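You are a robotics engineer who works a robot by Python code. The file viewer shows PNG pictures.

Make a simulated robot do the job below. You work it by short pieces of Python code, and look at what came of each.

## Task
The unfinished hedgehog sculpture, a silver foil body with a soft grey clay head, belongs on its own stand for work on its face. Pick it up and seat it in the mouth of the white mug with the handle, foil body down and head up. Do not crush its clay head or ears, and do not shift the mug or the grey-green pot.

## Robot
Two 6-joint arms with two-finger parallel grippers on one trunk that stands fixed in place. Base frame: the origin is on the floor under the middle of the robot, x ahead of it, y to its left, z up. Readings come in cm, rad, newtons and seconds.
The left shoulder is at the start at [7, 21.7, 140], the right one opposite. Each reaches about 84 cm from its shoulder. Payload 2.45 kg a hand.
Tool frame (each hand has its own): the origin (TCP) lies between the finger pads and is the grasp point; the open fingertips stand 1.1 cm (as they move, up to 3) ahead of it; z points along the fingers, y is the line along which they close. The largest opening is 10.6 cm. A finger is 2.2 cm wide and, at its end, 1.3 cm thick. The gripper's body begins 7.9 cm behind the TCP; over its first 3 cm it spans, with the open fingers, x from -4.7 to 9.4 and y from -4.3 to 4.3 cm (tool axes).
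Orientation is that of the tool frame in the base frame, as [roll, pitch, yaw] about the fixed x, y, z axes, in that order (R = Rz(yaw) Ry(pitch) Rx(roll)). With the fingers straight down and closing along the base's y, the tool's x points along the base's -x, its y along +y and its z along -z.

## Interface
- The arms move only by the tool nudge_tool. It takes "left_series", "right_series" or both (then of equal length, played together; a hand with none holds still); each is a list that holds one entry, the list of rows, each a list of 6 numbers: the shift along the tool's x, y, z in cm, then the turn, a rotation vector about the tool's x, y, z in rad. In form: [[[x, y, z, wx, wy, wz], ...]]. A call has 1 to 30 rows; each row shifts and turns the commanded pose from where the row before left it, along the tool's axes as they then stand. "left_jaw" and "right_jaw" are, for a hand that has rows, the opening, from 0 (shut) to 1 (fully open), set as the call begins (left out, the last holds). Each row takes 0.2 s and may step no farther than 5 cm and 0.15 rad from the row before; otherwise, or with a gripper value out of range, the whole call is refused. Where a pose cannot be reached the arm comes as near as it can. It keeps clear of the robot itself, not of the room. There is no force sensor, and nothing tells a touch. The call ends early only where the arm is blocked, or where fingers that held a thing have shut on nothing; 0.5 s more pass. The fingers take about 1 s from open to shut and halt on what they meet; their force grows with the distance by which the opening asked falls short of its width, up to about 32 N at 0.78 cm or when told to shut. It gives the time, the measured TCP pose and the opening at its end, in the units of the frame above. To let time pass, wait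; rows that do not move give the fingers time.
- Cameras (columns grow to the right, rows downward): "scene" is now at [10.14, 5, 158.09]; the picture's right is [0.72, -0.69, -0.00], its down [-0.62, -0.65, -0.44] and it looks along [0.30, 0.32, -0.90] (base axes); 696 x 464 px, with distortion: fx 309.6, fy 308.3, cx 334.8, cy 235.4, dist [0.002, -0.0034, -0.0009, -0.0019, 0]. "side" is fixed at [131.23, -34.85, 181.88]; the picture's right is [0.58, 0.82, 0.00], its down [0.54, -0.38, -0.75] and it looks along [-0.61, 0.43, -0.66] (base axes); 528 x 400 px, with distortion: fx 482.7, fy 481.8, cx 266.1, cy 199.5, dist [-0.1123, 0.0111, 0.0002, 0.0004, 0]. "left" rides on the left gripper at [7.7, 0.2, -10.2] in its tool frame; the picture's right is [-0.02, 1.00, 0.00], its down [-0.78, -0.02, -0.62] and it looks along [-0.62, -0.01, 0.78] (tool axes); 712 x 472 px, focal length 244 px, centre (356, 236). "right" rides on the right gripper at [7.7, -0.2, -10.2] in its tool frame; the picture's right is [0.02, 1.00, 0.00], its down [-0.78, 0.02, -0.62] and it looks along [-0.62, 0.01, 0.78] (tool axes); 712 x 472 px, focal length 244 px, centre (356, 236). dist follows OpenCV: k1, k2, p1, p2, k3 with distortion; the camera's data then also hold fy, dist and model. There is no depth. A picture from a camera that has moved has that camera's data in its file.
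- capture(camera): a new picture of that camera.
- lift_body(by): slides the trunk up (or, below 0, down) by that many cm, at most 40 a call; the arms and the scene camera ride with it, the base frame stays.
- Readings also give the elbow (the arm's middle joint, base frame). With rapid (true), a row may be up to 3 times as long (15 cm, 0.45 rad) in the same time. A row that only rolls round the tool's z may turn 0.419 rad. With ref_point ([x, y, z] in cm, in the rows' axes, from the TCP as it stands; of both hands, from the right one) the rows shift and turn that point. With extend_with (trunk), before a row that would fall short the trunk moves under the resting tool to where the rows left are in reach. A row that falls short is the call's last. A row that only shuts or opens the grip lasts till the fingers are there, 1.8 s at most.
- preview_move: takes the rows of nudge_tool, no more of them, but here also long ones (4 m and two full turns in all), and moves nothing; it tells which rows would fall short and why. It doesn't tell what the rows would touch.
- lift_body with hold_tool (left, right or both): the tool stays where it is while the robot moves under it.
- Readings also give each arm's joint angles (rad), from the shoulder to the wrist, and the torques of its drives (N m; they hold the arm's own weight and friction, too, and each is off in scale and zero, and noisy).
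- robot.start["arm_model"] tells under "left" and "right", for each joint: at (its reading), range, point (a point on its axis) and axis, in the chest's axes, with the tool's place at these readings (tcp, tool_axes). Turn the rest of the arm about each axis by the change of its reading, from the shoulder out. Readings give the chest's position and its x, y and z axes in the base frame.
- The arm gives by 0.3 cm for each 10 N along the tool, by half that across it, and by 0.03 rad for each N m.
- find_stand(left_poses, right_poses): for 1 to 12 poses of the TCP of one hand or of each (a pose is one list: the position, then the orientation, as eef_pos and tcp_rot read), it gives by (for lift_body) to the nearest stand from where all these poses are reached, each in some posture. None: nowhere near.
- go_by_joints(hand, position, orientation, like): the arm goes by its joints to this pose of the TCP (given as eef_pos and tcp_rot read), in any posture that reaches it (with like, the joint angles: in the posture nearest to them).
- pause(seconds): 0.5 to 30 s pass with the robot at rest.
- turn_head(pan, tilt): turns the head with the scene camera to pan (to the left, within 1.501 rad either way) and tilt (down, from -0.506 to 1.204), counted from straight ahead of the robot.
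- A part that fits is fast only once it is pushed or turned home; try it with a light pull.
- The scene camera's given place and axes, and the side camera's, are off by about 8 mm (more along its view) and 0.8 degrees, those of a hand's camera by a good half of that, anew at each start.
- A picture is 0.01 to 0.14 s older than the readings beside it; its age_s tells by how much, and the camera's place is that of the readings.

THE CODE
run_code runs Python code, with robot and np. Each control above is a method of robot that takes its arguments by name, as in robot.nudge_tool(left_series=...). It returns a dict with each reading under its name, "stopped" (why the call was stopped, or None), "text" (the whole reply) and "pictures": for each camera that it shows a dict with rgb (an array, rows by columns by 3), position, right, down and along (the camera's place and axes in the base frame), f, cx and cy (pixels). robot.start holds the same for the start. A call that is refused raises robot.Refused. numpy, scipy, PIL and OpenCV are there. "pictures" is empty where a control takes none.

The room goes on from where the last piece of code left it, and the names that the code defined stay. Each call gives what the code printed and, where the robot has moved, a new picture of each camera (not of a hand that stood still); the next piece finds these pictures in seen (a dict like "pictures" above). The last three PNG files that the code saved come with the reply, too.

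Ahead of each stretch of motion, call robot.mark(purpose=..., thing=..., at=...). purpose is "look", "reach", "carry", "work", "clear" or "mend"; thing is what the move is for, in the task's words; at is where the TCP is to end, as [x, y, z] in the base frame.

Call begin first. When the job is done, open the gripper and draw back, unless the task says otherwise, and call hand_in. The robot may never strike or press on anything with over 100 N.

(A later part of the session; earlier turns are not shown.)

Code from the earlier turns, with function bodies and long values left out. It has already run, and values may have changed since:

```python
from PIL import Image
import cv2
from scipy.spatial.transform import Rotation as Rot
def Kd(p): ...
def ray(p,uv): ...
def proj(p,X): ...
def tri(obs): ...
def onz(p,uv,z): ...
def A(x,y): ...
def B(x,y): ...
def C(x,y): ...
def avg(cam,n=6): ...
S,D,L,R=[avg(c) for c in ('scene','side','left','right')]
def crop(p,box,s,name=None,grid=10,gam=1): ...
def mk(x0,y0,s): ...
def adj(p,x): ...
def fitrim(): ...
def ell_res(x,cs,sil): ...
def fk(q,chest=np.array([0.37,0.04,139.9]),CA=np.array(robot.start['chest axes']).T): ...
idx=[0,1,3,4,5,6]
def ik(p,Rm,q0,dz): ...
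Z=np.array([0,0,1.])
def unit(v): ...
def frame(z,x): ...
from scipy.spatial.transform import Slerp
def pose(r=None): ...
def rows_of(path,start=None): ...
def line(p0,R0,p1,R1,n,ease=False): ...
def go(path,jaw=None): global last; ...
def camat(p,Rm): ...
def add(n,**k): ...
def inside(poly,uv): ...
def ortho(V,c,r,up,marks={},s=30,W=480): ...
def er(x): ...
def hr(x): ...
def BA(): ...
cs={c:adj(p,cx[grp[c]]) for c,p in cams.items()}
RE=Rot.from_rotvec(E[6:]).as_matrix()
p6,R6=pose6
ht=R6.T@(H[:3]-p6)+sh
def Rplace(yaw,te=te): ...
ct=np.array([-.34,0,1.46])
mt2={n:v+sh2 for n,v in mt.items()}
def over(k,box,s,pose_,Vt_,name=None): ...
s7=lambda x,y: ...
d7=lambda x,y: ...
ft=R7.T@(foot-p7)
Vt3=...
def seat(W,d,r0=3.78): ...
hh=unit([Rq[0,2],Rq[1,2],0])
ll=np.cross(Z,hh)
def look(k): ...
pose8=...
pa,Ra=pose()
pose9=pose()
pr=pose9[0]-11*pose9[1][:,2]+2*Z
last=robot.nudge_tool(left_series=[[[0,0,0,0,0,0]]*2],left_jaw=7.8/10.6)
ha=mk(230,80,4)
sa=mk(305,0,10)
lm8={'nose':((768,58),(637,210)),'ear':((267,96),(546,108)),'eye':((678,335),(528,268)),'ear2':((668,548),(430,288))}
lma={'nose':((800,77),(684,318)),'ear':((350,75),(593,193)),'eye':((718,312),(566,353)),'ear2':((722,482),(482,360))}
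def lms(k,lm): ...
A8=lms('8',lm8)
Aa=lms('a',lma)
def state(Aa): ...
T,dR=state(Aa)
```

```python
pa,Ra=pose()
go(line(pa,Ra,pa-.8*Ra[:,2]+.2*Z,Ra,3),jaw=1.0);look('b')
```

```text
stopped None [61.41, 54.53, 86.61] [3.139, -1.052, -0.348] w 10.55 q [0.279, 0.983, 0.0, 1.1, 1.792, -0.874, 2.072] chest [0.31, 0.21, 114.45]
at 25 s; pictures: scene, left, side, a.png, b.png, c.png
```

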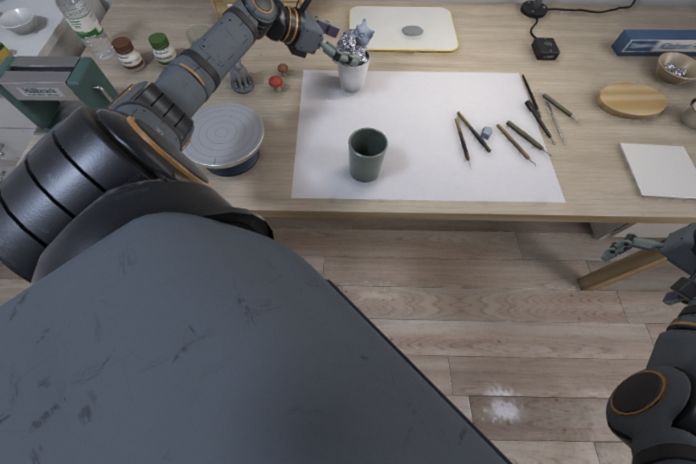

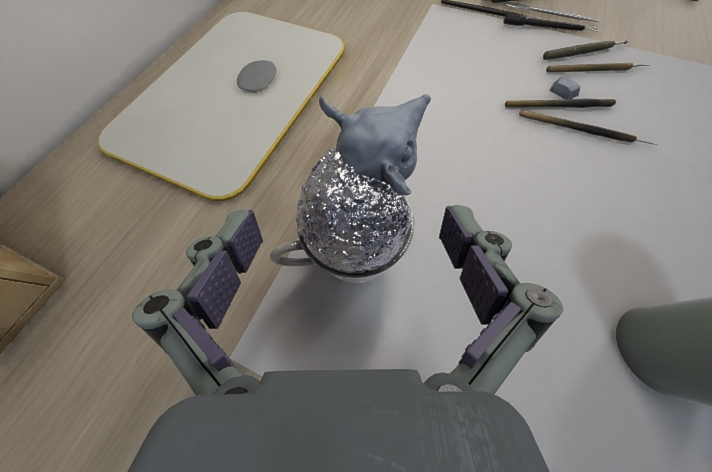

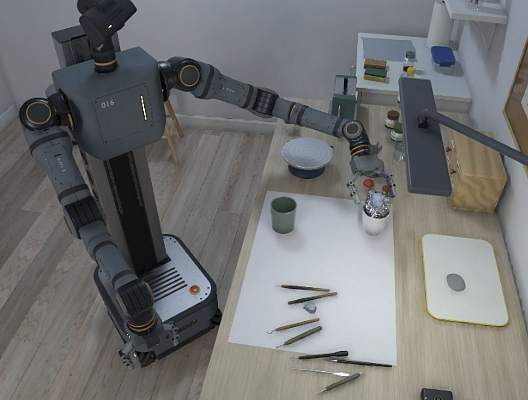

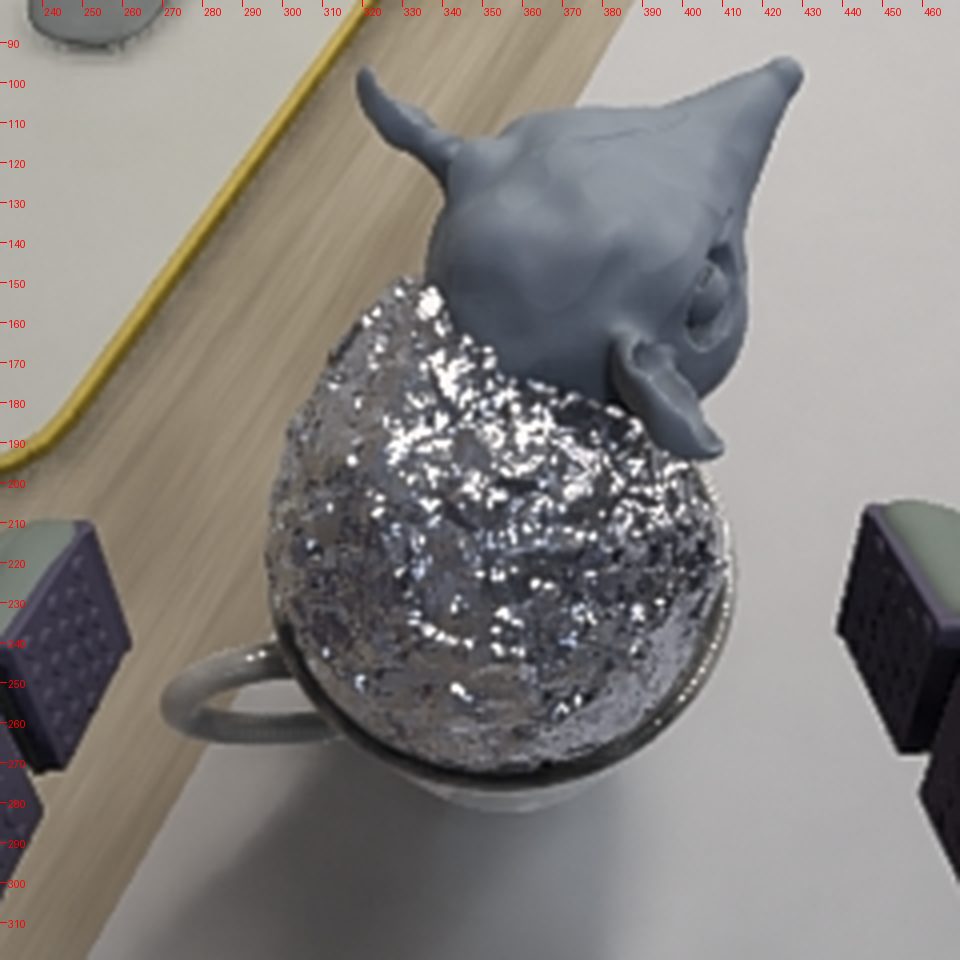

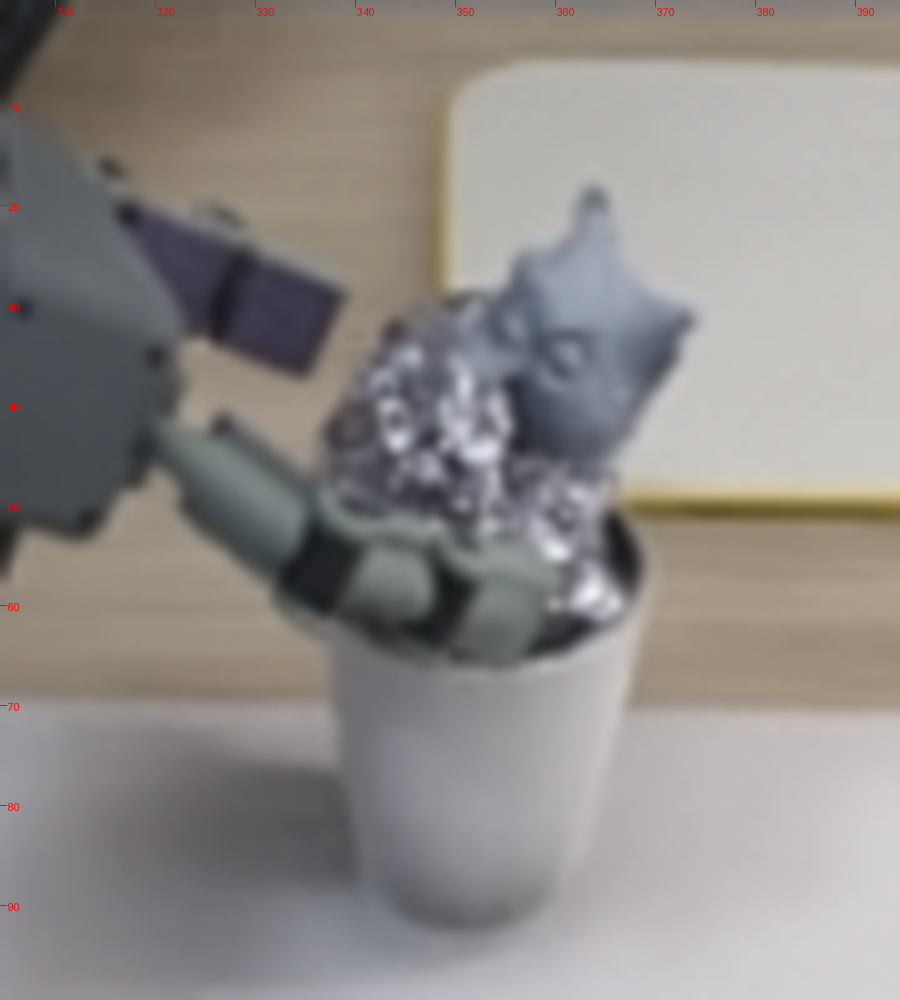

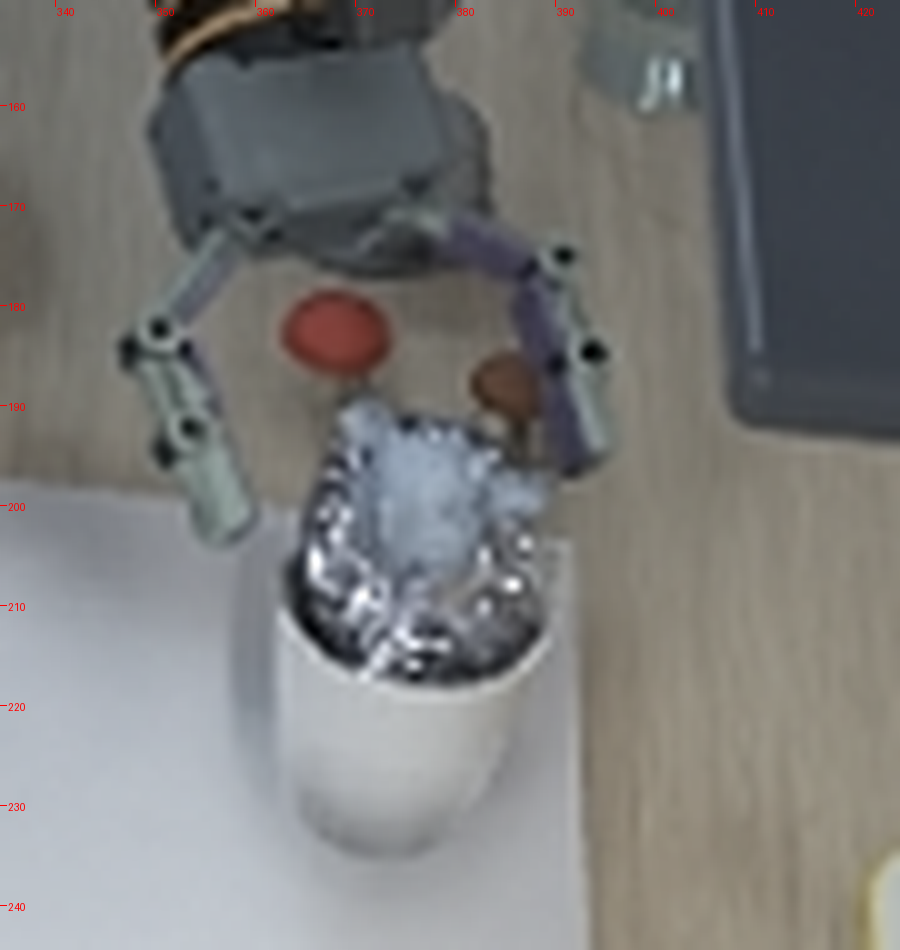

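```python
pa,Ra=pose()
path=line(pa,Ra,pr,Ra,7,True)
tx=robot.preview_move(left_series=[rows_of(path)])['text'];print(tx)
if 'every row' in tx:
    go(path);robot.pause(seconds=2);look('c')
    a=crop(D,(255,170,405,250),7);b=crop(cs['Dc'],(255,170,405,250),7)
    Image.fromarray(np.vstack([np.array(a),np.array(b)])).save('c.png')
    def shift(box):
        f=lambda p:cv2.cvtColor(p['rgb'],cv2.COLOR_RGB2GRAY).astype(np.float32)[box[1]:box[3],box[0]:box[2]]
        return cv2.findTransformECC(f(D),f(cs['Dc']),np.eye(2,3,dtype=np.float32),cv2.MOTION_TRANSLATION,(3,100,1e-6),None,1)[1][:,2]
    print('pot px',shift((265,192,300,238)),'mug px',shift((358,221,392,240)),'(0.31 cm/px)')
```

```text
left hand would fall short: row 5, 6, 7 (row 5: joint 4 at its end (1 is at the shoulder); short by 1.0 cm and 0.0 rad; the last pose is in reach with the trunk moved by 10.0 cm; with extend_with the robot looks for a place from which the rows are in reach)
at 25 s; pictures: scene, side
```

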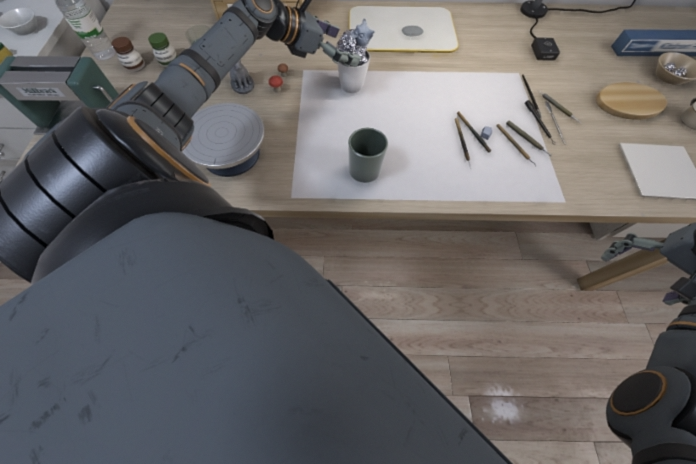

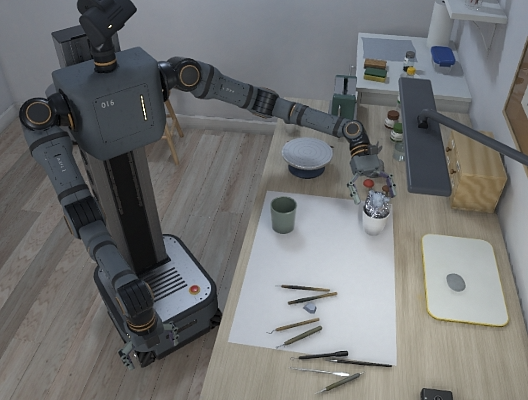

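```python
pr=np.array([53.,55.5,95.]);Rr=Rplace(-20,np.radians(48))
path=line(pa,Ra,pr,Rr,8,True)
tx=robot.preview_move(left_series=[rows_of(path)])['text'];print(tx)
obj=np.array([T(v) for v in Vt3[::40]])
def clear(p,Rm):
    q=(obj-p)@Rm
    d=np.c_[np.maximum(abs(q[:,0])-1.3,0),np.maximum(5.3-abs(q[:,1]),0),np.maximum(q[:,2]-1.1,0)]
    return round(np.linalg.norm(d,axis=1).min(),1),round(q[:,2].min()+7.9,1)
cl=[clear(*a) for a in path];print(cl)
if 'every row' in tx and np.min(cl)>1:
    robot.mark(purpose='clear',thing='hedgehog sculpture',at=[float(v) for v in pr])
    go(path);robot.pause(seconds=2);look('c')
    a=crop(D,(255,170,405,250),7);b=crop(cs['Dc'],(255,170,405,250),7)
    Image.fromarray(np.vstack([np.array(a),np.array(b)])).save('c.png')
    def shift(box):
        f=lambda p:cv2.cvtColor(p['rgb'],cv2.COLOR_RGB2GRAY).astype(np.float32)[box[1]:box[3],box[0]:box[2]]
        return cv2.findTransformECC(f(D),f(cs['Dc']),np.eye(2,3,dtype=np.float32),cv2.MOTION_TRANSLATION,(3,100,1e-6),None,1)[1][:,2]
    print('pot px',shift((265,192,300,238)),'mug px',shift((358,221,392,240)),'(0.31 cm/px)')
```

```text
left hand would fall short: row 6, 7, 8 (row 6: the arm can't take that pose from this posture; short by 1.2 cm and 0.035 rad; the last pose is in reach with the trunk moved by 10.0 cm; with extend_with the robot looks for a place from which the rows are in reach)
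[(np.float64(2.3), np.float64(7.1)), (np.float64(3.0), np.float64(8.5)), (np.float64(3.9), np.float64(10.2)), (np.float64(5.0), np.float64(12.1)), (np.float64(6.4), np.float64(13.9)), (np.float64(7.7), np.float64(15.4)), (np.float64(9.0), np.float64(16.7)), (np.float64(9.8), np.float64(17.6))]
at 25 s; pictures: scene, side
```

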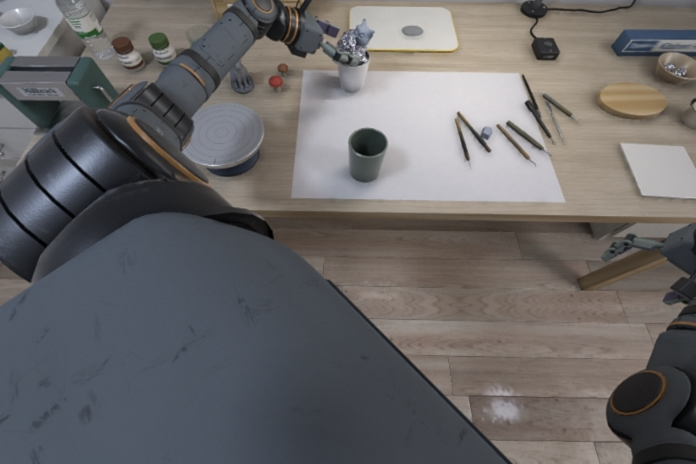

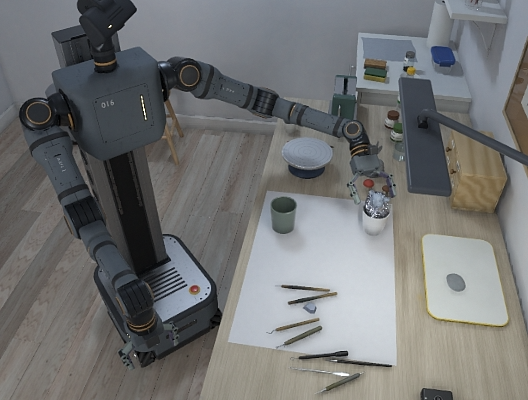

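```python
pr=np.array([51.5,52.5,92.]);Rr=Rplace(-20,np.radians(36));Pm=pa-6*Ra[:,2]
sl=Slerp([0,1],Rot.from_matrix([Ra,Rr]));path=[];q=np.array(last['left_joint angles'])
for t in np.arange(1,9)/8:
    r=min(.5*t+.5*(3*t*t-2*t**3),1);path.append(((1-r)**2*pa+2*r*(1-r)*Pm+r*r*pr,sl(r).as_matrix()))
    q,e,pts=ik(*path[-1],q,-25.5);print(q[idx],round(e,2),pts[3],pts[5],clear(*path[-1]))
tx=robot.preview_move(left_series=[rows_of(path)])['text'];print(tx)
cl=[clear(*a) for a in path]
if 'every row' in tx and np.min(cl)>1:
    robot.mark(purpose='clear',thing='hedgehog sculpture',at=[float(v) for v in pr])
    go(path);look('c')
    a=crop(D,(255,170,405,250),7);b=crop(cs['Dc'],(255,170,405,250),7)
    Image.fromarray(np.vstack([np.array(a),np.array(b)])).save('c.png')
    def shift(box):
        f=lambda p:cv2.cvtColor(p['rgb'],cv2.COLOR_RGB2GRAY).astype(np.float32)[box[1]:box[3],box[0]:box[2]]
        return cv2.findTransformECC(f(D),f(cs['Dc']),np.eye(2,3,dtype=np.float32),cv2.MOTION_TRANSLATION,(3,100,1e-6),None,1)[1][:,2]
    print('pot px',shift((265,192,300,238)),'mug px',shift((358,221,392,240)),'(0.31 cm/px)')
```

```text
[ 0.276  0.998  1.092  1.802 -0.886  2.071] 0.0 [14.178 46.549 99.724] [42.983 61.223 98.043] (np.float64(2.2), np.float64(7.1))
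[ 0.204  1.062  1.149  1.863 -0.86   2.096] 0.0 [ 12.756  47.538 100.849] [41.947 61.405 98.976] (np.float64(2.9), np.float64(8.5))
[ 0.096  1.156  1.222  1.963 -0.809  2.115] 0.0 [ 11.024  48.784 102.795] [ 40.706  61.411 100.07 ] (np.float64(3.9), np.float64(10.1))
[-0.07   1.302  1.305  2.156 -0.712  2.093] 0.0 [  9.325  50.239 106.359] [ 39.363  61.159 101.224] (np.float64(4.6), np.float64(11.7))
[-0.368  1.571  1.358  2.678 -0.573  1.845] 0.48 [  9.692  51.306 113.383] [ 38.503  61.009 102.262] (np.float64(5.5), np.float64(13.3))
[-0.343  1.571  1.346  2.625 -0.64   1.894] 1.85 [  9.718  51.306 113.453] [ 38.689  61.381 103.106] (np.float64(6.2), np.float64(14.6))
[-0.319  1.571  1.341  2.576 -0.698  1.94 ] 3.0 [  9.741  51.306 113.521] [ 38.914  61.517 103.9  ] (np.float64(6.9), np.float64(15.7))
[-0.299  1.571  1.342  2.537 -0.738  1.978] 3.81 [  9.758  51.306 113.576] [ 39.119  61.492 104.515] (np.float64(7.4), np.float64(16.4))
left hand would fall short: row 5, 6, 7, 8 (row 5: the arm can't take that pose from this posture; short by 1.1 cm and 0.0 rad; the last pose is in reach with the trunk moved by 15.0 cm; with extend_with the robot looks for a place from which the rows are in reach)
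at 25 s; pictures: scene, side
```

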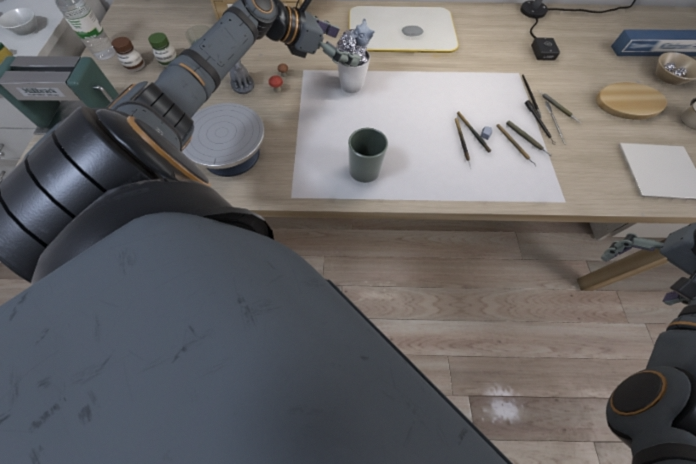

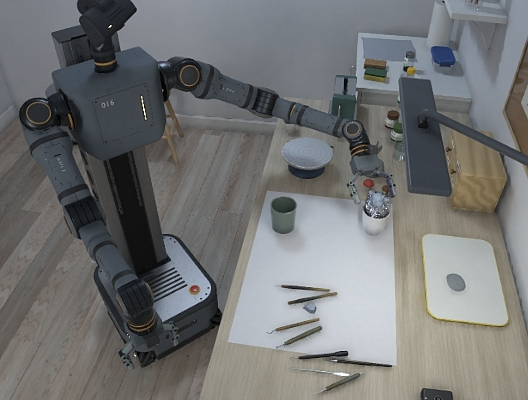

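```python
best=None
for pr_,yaw,ted in [((53,53,93),-5,38),((53,51,93),-10,38),((54,52,94),-8,42),((53,50,92),-12,36)]:
    pr_=np.array(pr_,float);Rr=Rplace(yaw,np.radians(ted));Pm=pa-4*Ra[:,2]
    sl=Slerp([0,1],Rot.from_matrix([Ra,Rr]));pth=[];q=np.array(last['left_joint angles']);es=[];qs=[]
    for t in np.arange(1,9)/8:
        r=min(.5*t+.5*(3*t*t-2*t**3),1);pth.append(((1-r)**2*pa+2*r*(1-r)*Pm+r*r*pr_,sl(r).as_matrix()))
        q,e,pts=ik(*pth[-1],q,-25.5);es.append(e);qs.append(q)
    cl=[clear(*a) for a in pth];qs=np.array(qs)
    print(pr_,yaw,max(es),qs.max(0),q,np.min(cl),cl[-1],pts[5])
    if best is None and max(es)<.01 and qs[:,1].max()<1.3 and qs[:,6].max()<2.9 and np.min(cl)>1.5: best=(pr_,pth)
if best:
  pr,path=best
  tx=robot.preview_move(left_series=[rows_of(path)])['text'];print(tx)
  if 'every row' in tx:
    robot.mark(purpose='clear',thing='hedgehog sculpture',at=[float(v) for v in pr])
    go(path);look('c')
    a=crop(D,(255,170,405,250),7);b=crop(cs['Dc'],(255,170,405,250),7)
    Image.fromarray(np.vstack([np.array(a),np.array(b)])).save('c.png')
    def shift(box):
        f=lambda p:cv2.cvtColor(p['rgb'],cv2.COLOR_RGB2GRAY).astype(np.float32)[box[1]:box[3],box[0]:box[2]]
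        return cv2.findTransformECC(f(D),f(cs['Dc']),np.eye(2,3,dtype=np.float32),cv2.MOTION_TRANSLATION,(3,100,1e-6),None,1)[1][:,2]
    print('pot px',shift((265,192,300,238)),'mug px',shift((358,221,392,240)),'(0.31 cm/px)')
```

```text
[53. 53. 93.] -5 4.400524630041563 [ 0.271  1.571  0.     1.513  2.338 -0.393  2.791] [-0.206  1.571  0.     1.513  1.875 -0.592  2.791] 2.1 (np.float64(8.3), np.float64(16.4)) [ 41.157  56.123 107.278]
[53. 51. 93.] -10 4.238516137077029 [ 0.278  1.571  0.     1.527  2.409 -0.426  2.647] [-0.21   1.571  0.     1.527  1.984 -0.609  2.647] 2.1 (np.float64(7.2), np.float64(16.1)) [ 41.194  55.668 107.138]
[54. 52. 94.] -8 2.9456487871611037 [ 0.279  1.571  0.     1.543  2.222 -0.456  2.832] [-0.145  1.571  0.     1.543  1.814 -0.691  2.832] 2.1 (np.float64(7.7), np.float64(16.0)) [ 41.662  55.146 109.365]
[53. 50. 92.] -12 4.238383156258727 [ 0.279  1.571  0.     1.531  2.528 -0.41   2.484] [-0.272  1.571  0.     1.531  2.133 -0.528  2.484] 2.1 (np.float64(6.2), np.float64(15.2)) [ 40.696  55.543 105.039]
at 25 s; pictures: none, as the robot has not moved
```

```python
best=None
for pr_,yaw,ted in [((55,54.5,95),-20,56),((56,54.5,96),-20,56)]:
    pr_=np.array(pr_,float);Rr=Rplace(yaw,np.radians(ted));Pm=pa-4*Ra[:,2]+Z
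    sl=Slerp([0,1],Rot.from_matrix([Ra,Rr]));pth=[];q=np.array(last['left_joint angles']);es=[];qs=[]
    for t in np.arange(1,9)/8:
        r=min(.5*t+.5*(3*t*t-2*t**3),1);pth.append(((1-r)**2*pa+2*r*(1-r)*Pm+r*r*pr_,sl(r).as_matrix()))
        q,e,pts=ik(*pth[-1],q,-25.5);es.append(e);qs.append(q)
    cl=[clear(*a) for a in pth];qs=np.array(qs)
    print(pr_,yaw,max(es),qs.max(0),q,np.min(cl),cl[-1],pts[5])
    if best is None and max(es)<.01 and qs[:,1].max()<1.3 and qs[:,6].max()<2.9 and np.min(cl)>1.5: best=(pr_,pth)
if best:
  pr,path=best
  tx=robot.preview_move(left_series=[rows_of(path)])['text'];print(tx)
  if 'every row' in tx:
    robot.mark(purpose='clear',thing='hedgehog sculpture',at=[float(v) for v in pr])
    go(path);look('c')
    a=crop(D,(255,170,405,250),7);b=crop(cs['Dc'],(255,170,405,250),7)
    Image.fromarray(np.vstack([np.array(a),np.array(b)])).save('c.png')
    def shift(box):
        f=lambda p:cv2.cvtColor(p['rgb'],cv2.COLOR_RGB2GRAY).astype(np.float32)[box[1]:box[3],box[0]:box[2]]
        return cv2.findTransformECC(f(D),f(cs['Dc']),np.eye(2,3,dtype=np.float32),cv2.MOTION_TRANSLATION,(3,100,1e-6),None,1)[1][:,2]
    print('pot px',shift((265,192,300,238)),'mug px',shift((358,221,392,240)),'(0.31 cm/px)')
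```

```text
[55.  54.5 95. ] -20 2.983827131492113e-10 [ 0.365  1.2    0.     1.347  1.734 -0.916  2.583] [ 0.365  1.2    0.     1.347  1.444 -1.341  2.583] 2.1 (np.float64(8.3), np.float64(15.7)) [ 43.594  58.64  112.991]
[56.  54.5 96. ] -20 3.073373553204996e-10 [ 0.475  1.142  0.     1.305  1.734 -0.917  2.571] [ 0.475  1.127  0.     1.305  1.352 -1.42   2.571] 2.1 (np.float64(8.6), np.float64(16.0)) [ 44.594  58.64  113.991]
every row is in reach
stopped None [54.9, 54.51, 95.13] [-3.133, -0.594, -0.356] w 10.55 q [0.314, 1.248, 0.0, 1.379, 1.492, -1.3, 2.597] chest [0.29, 0.2, 114.45]
pot px [-0.091 -0.043] mug px [-0.483  0.77 ] (0.31 cm/px)
at 27 s; pictures: scene, left, side, a.png, b.png, c.png
```

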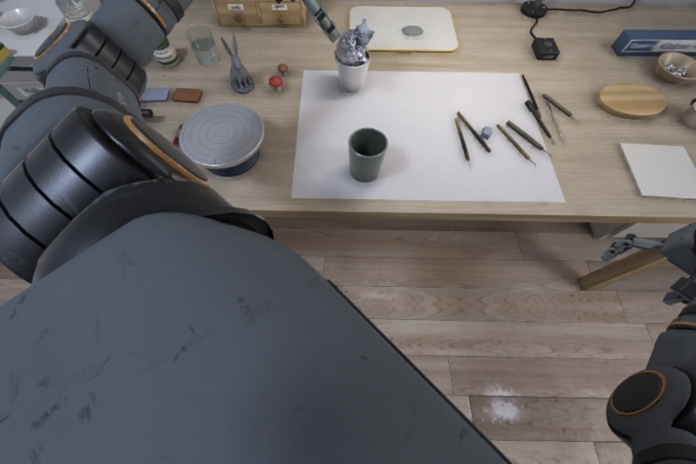

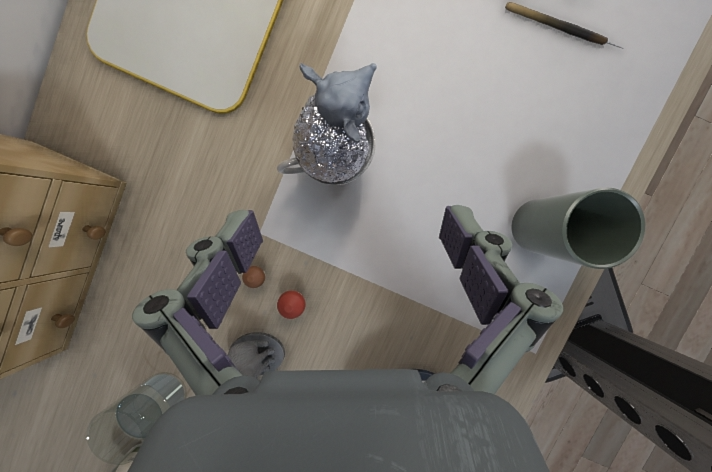

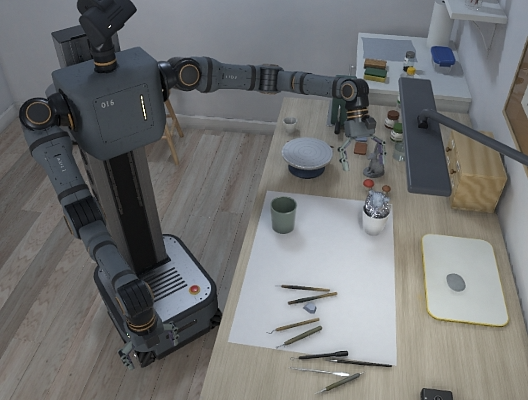

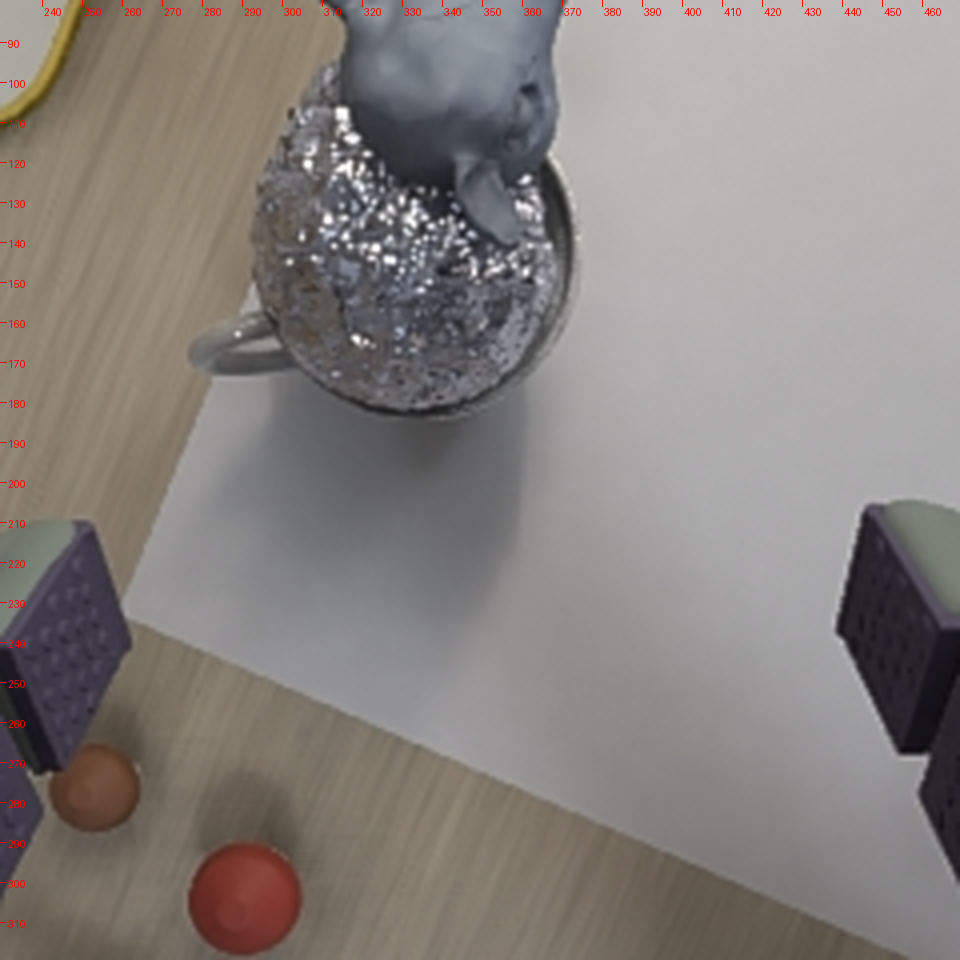

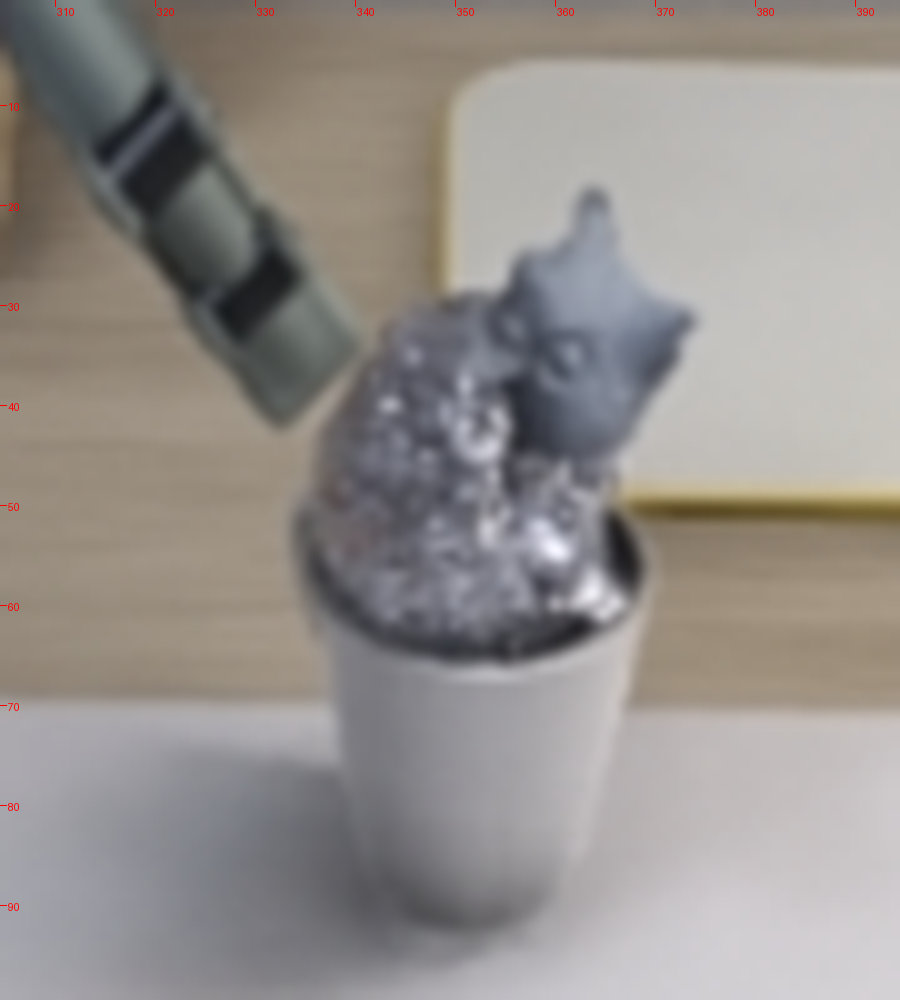

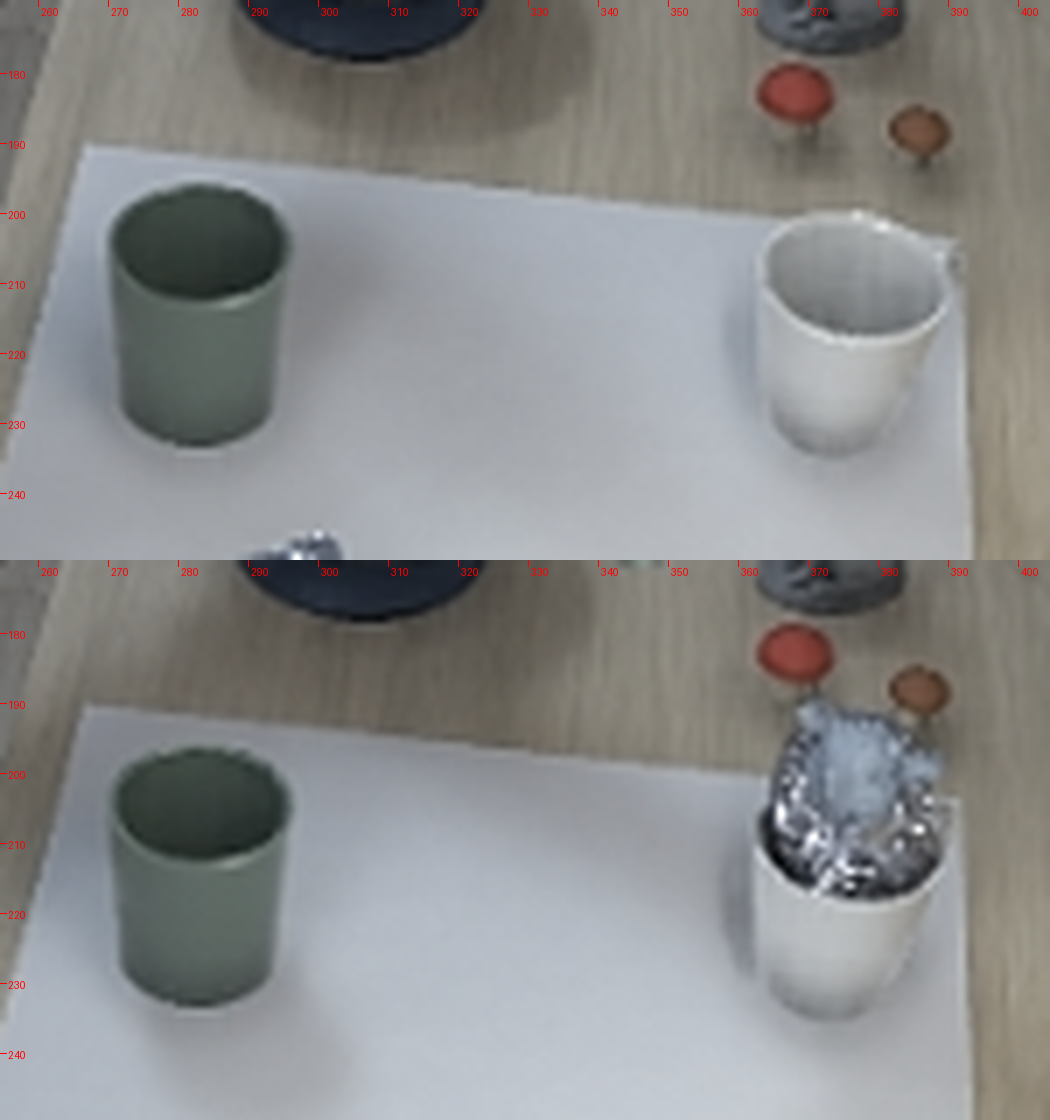

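Request:
hand_in()

```text
Handed in.
```

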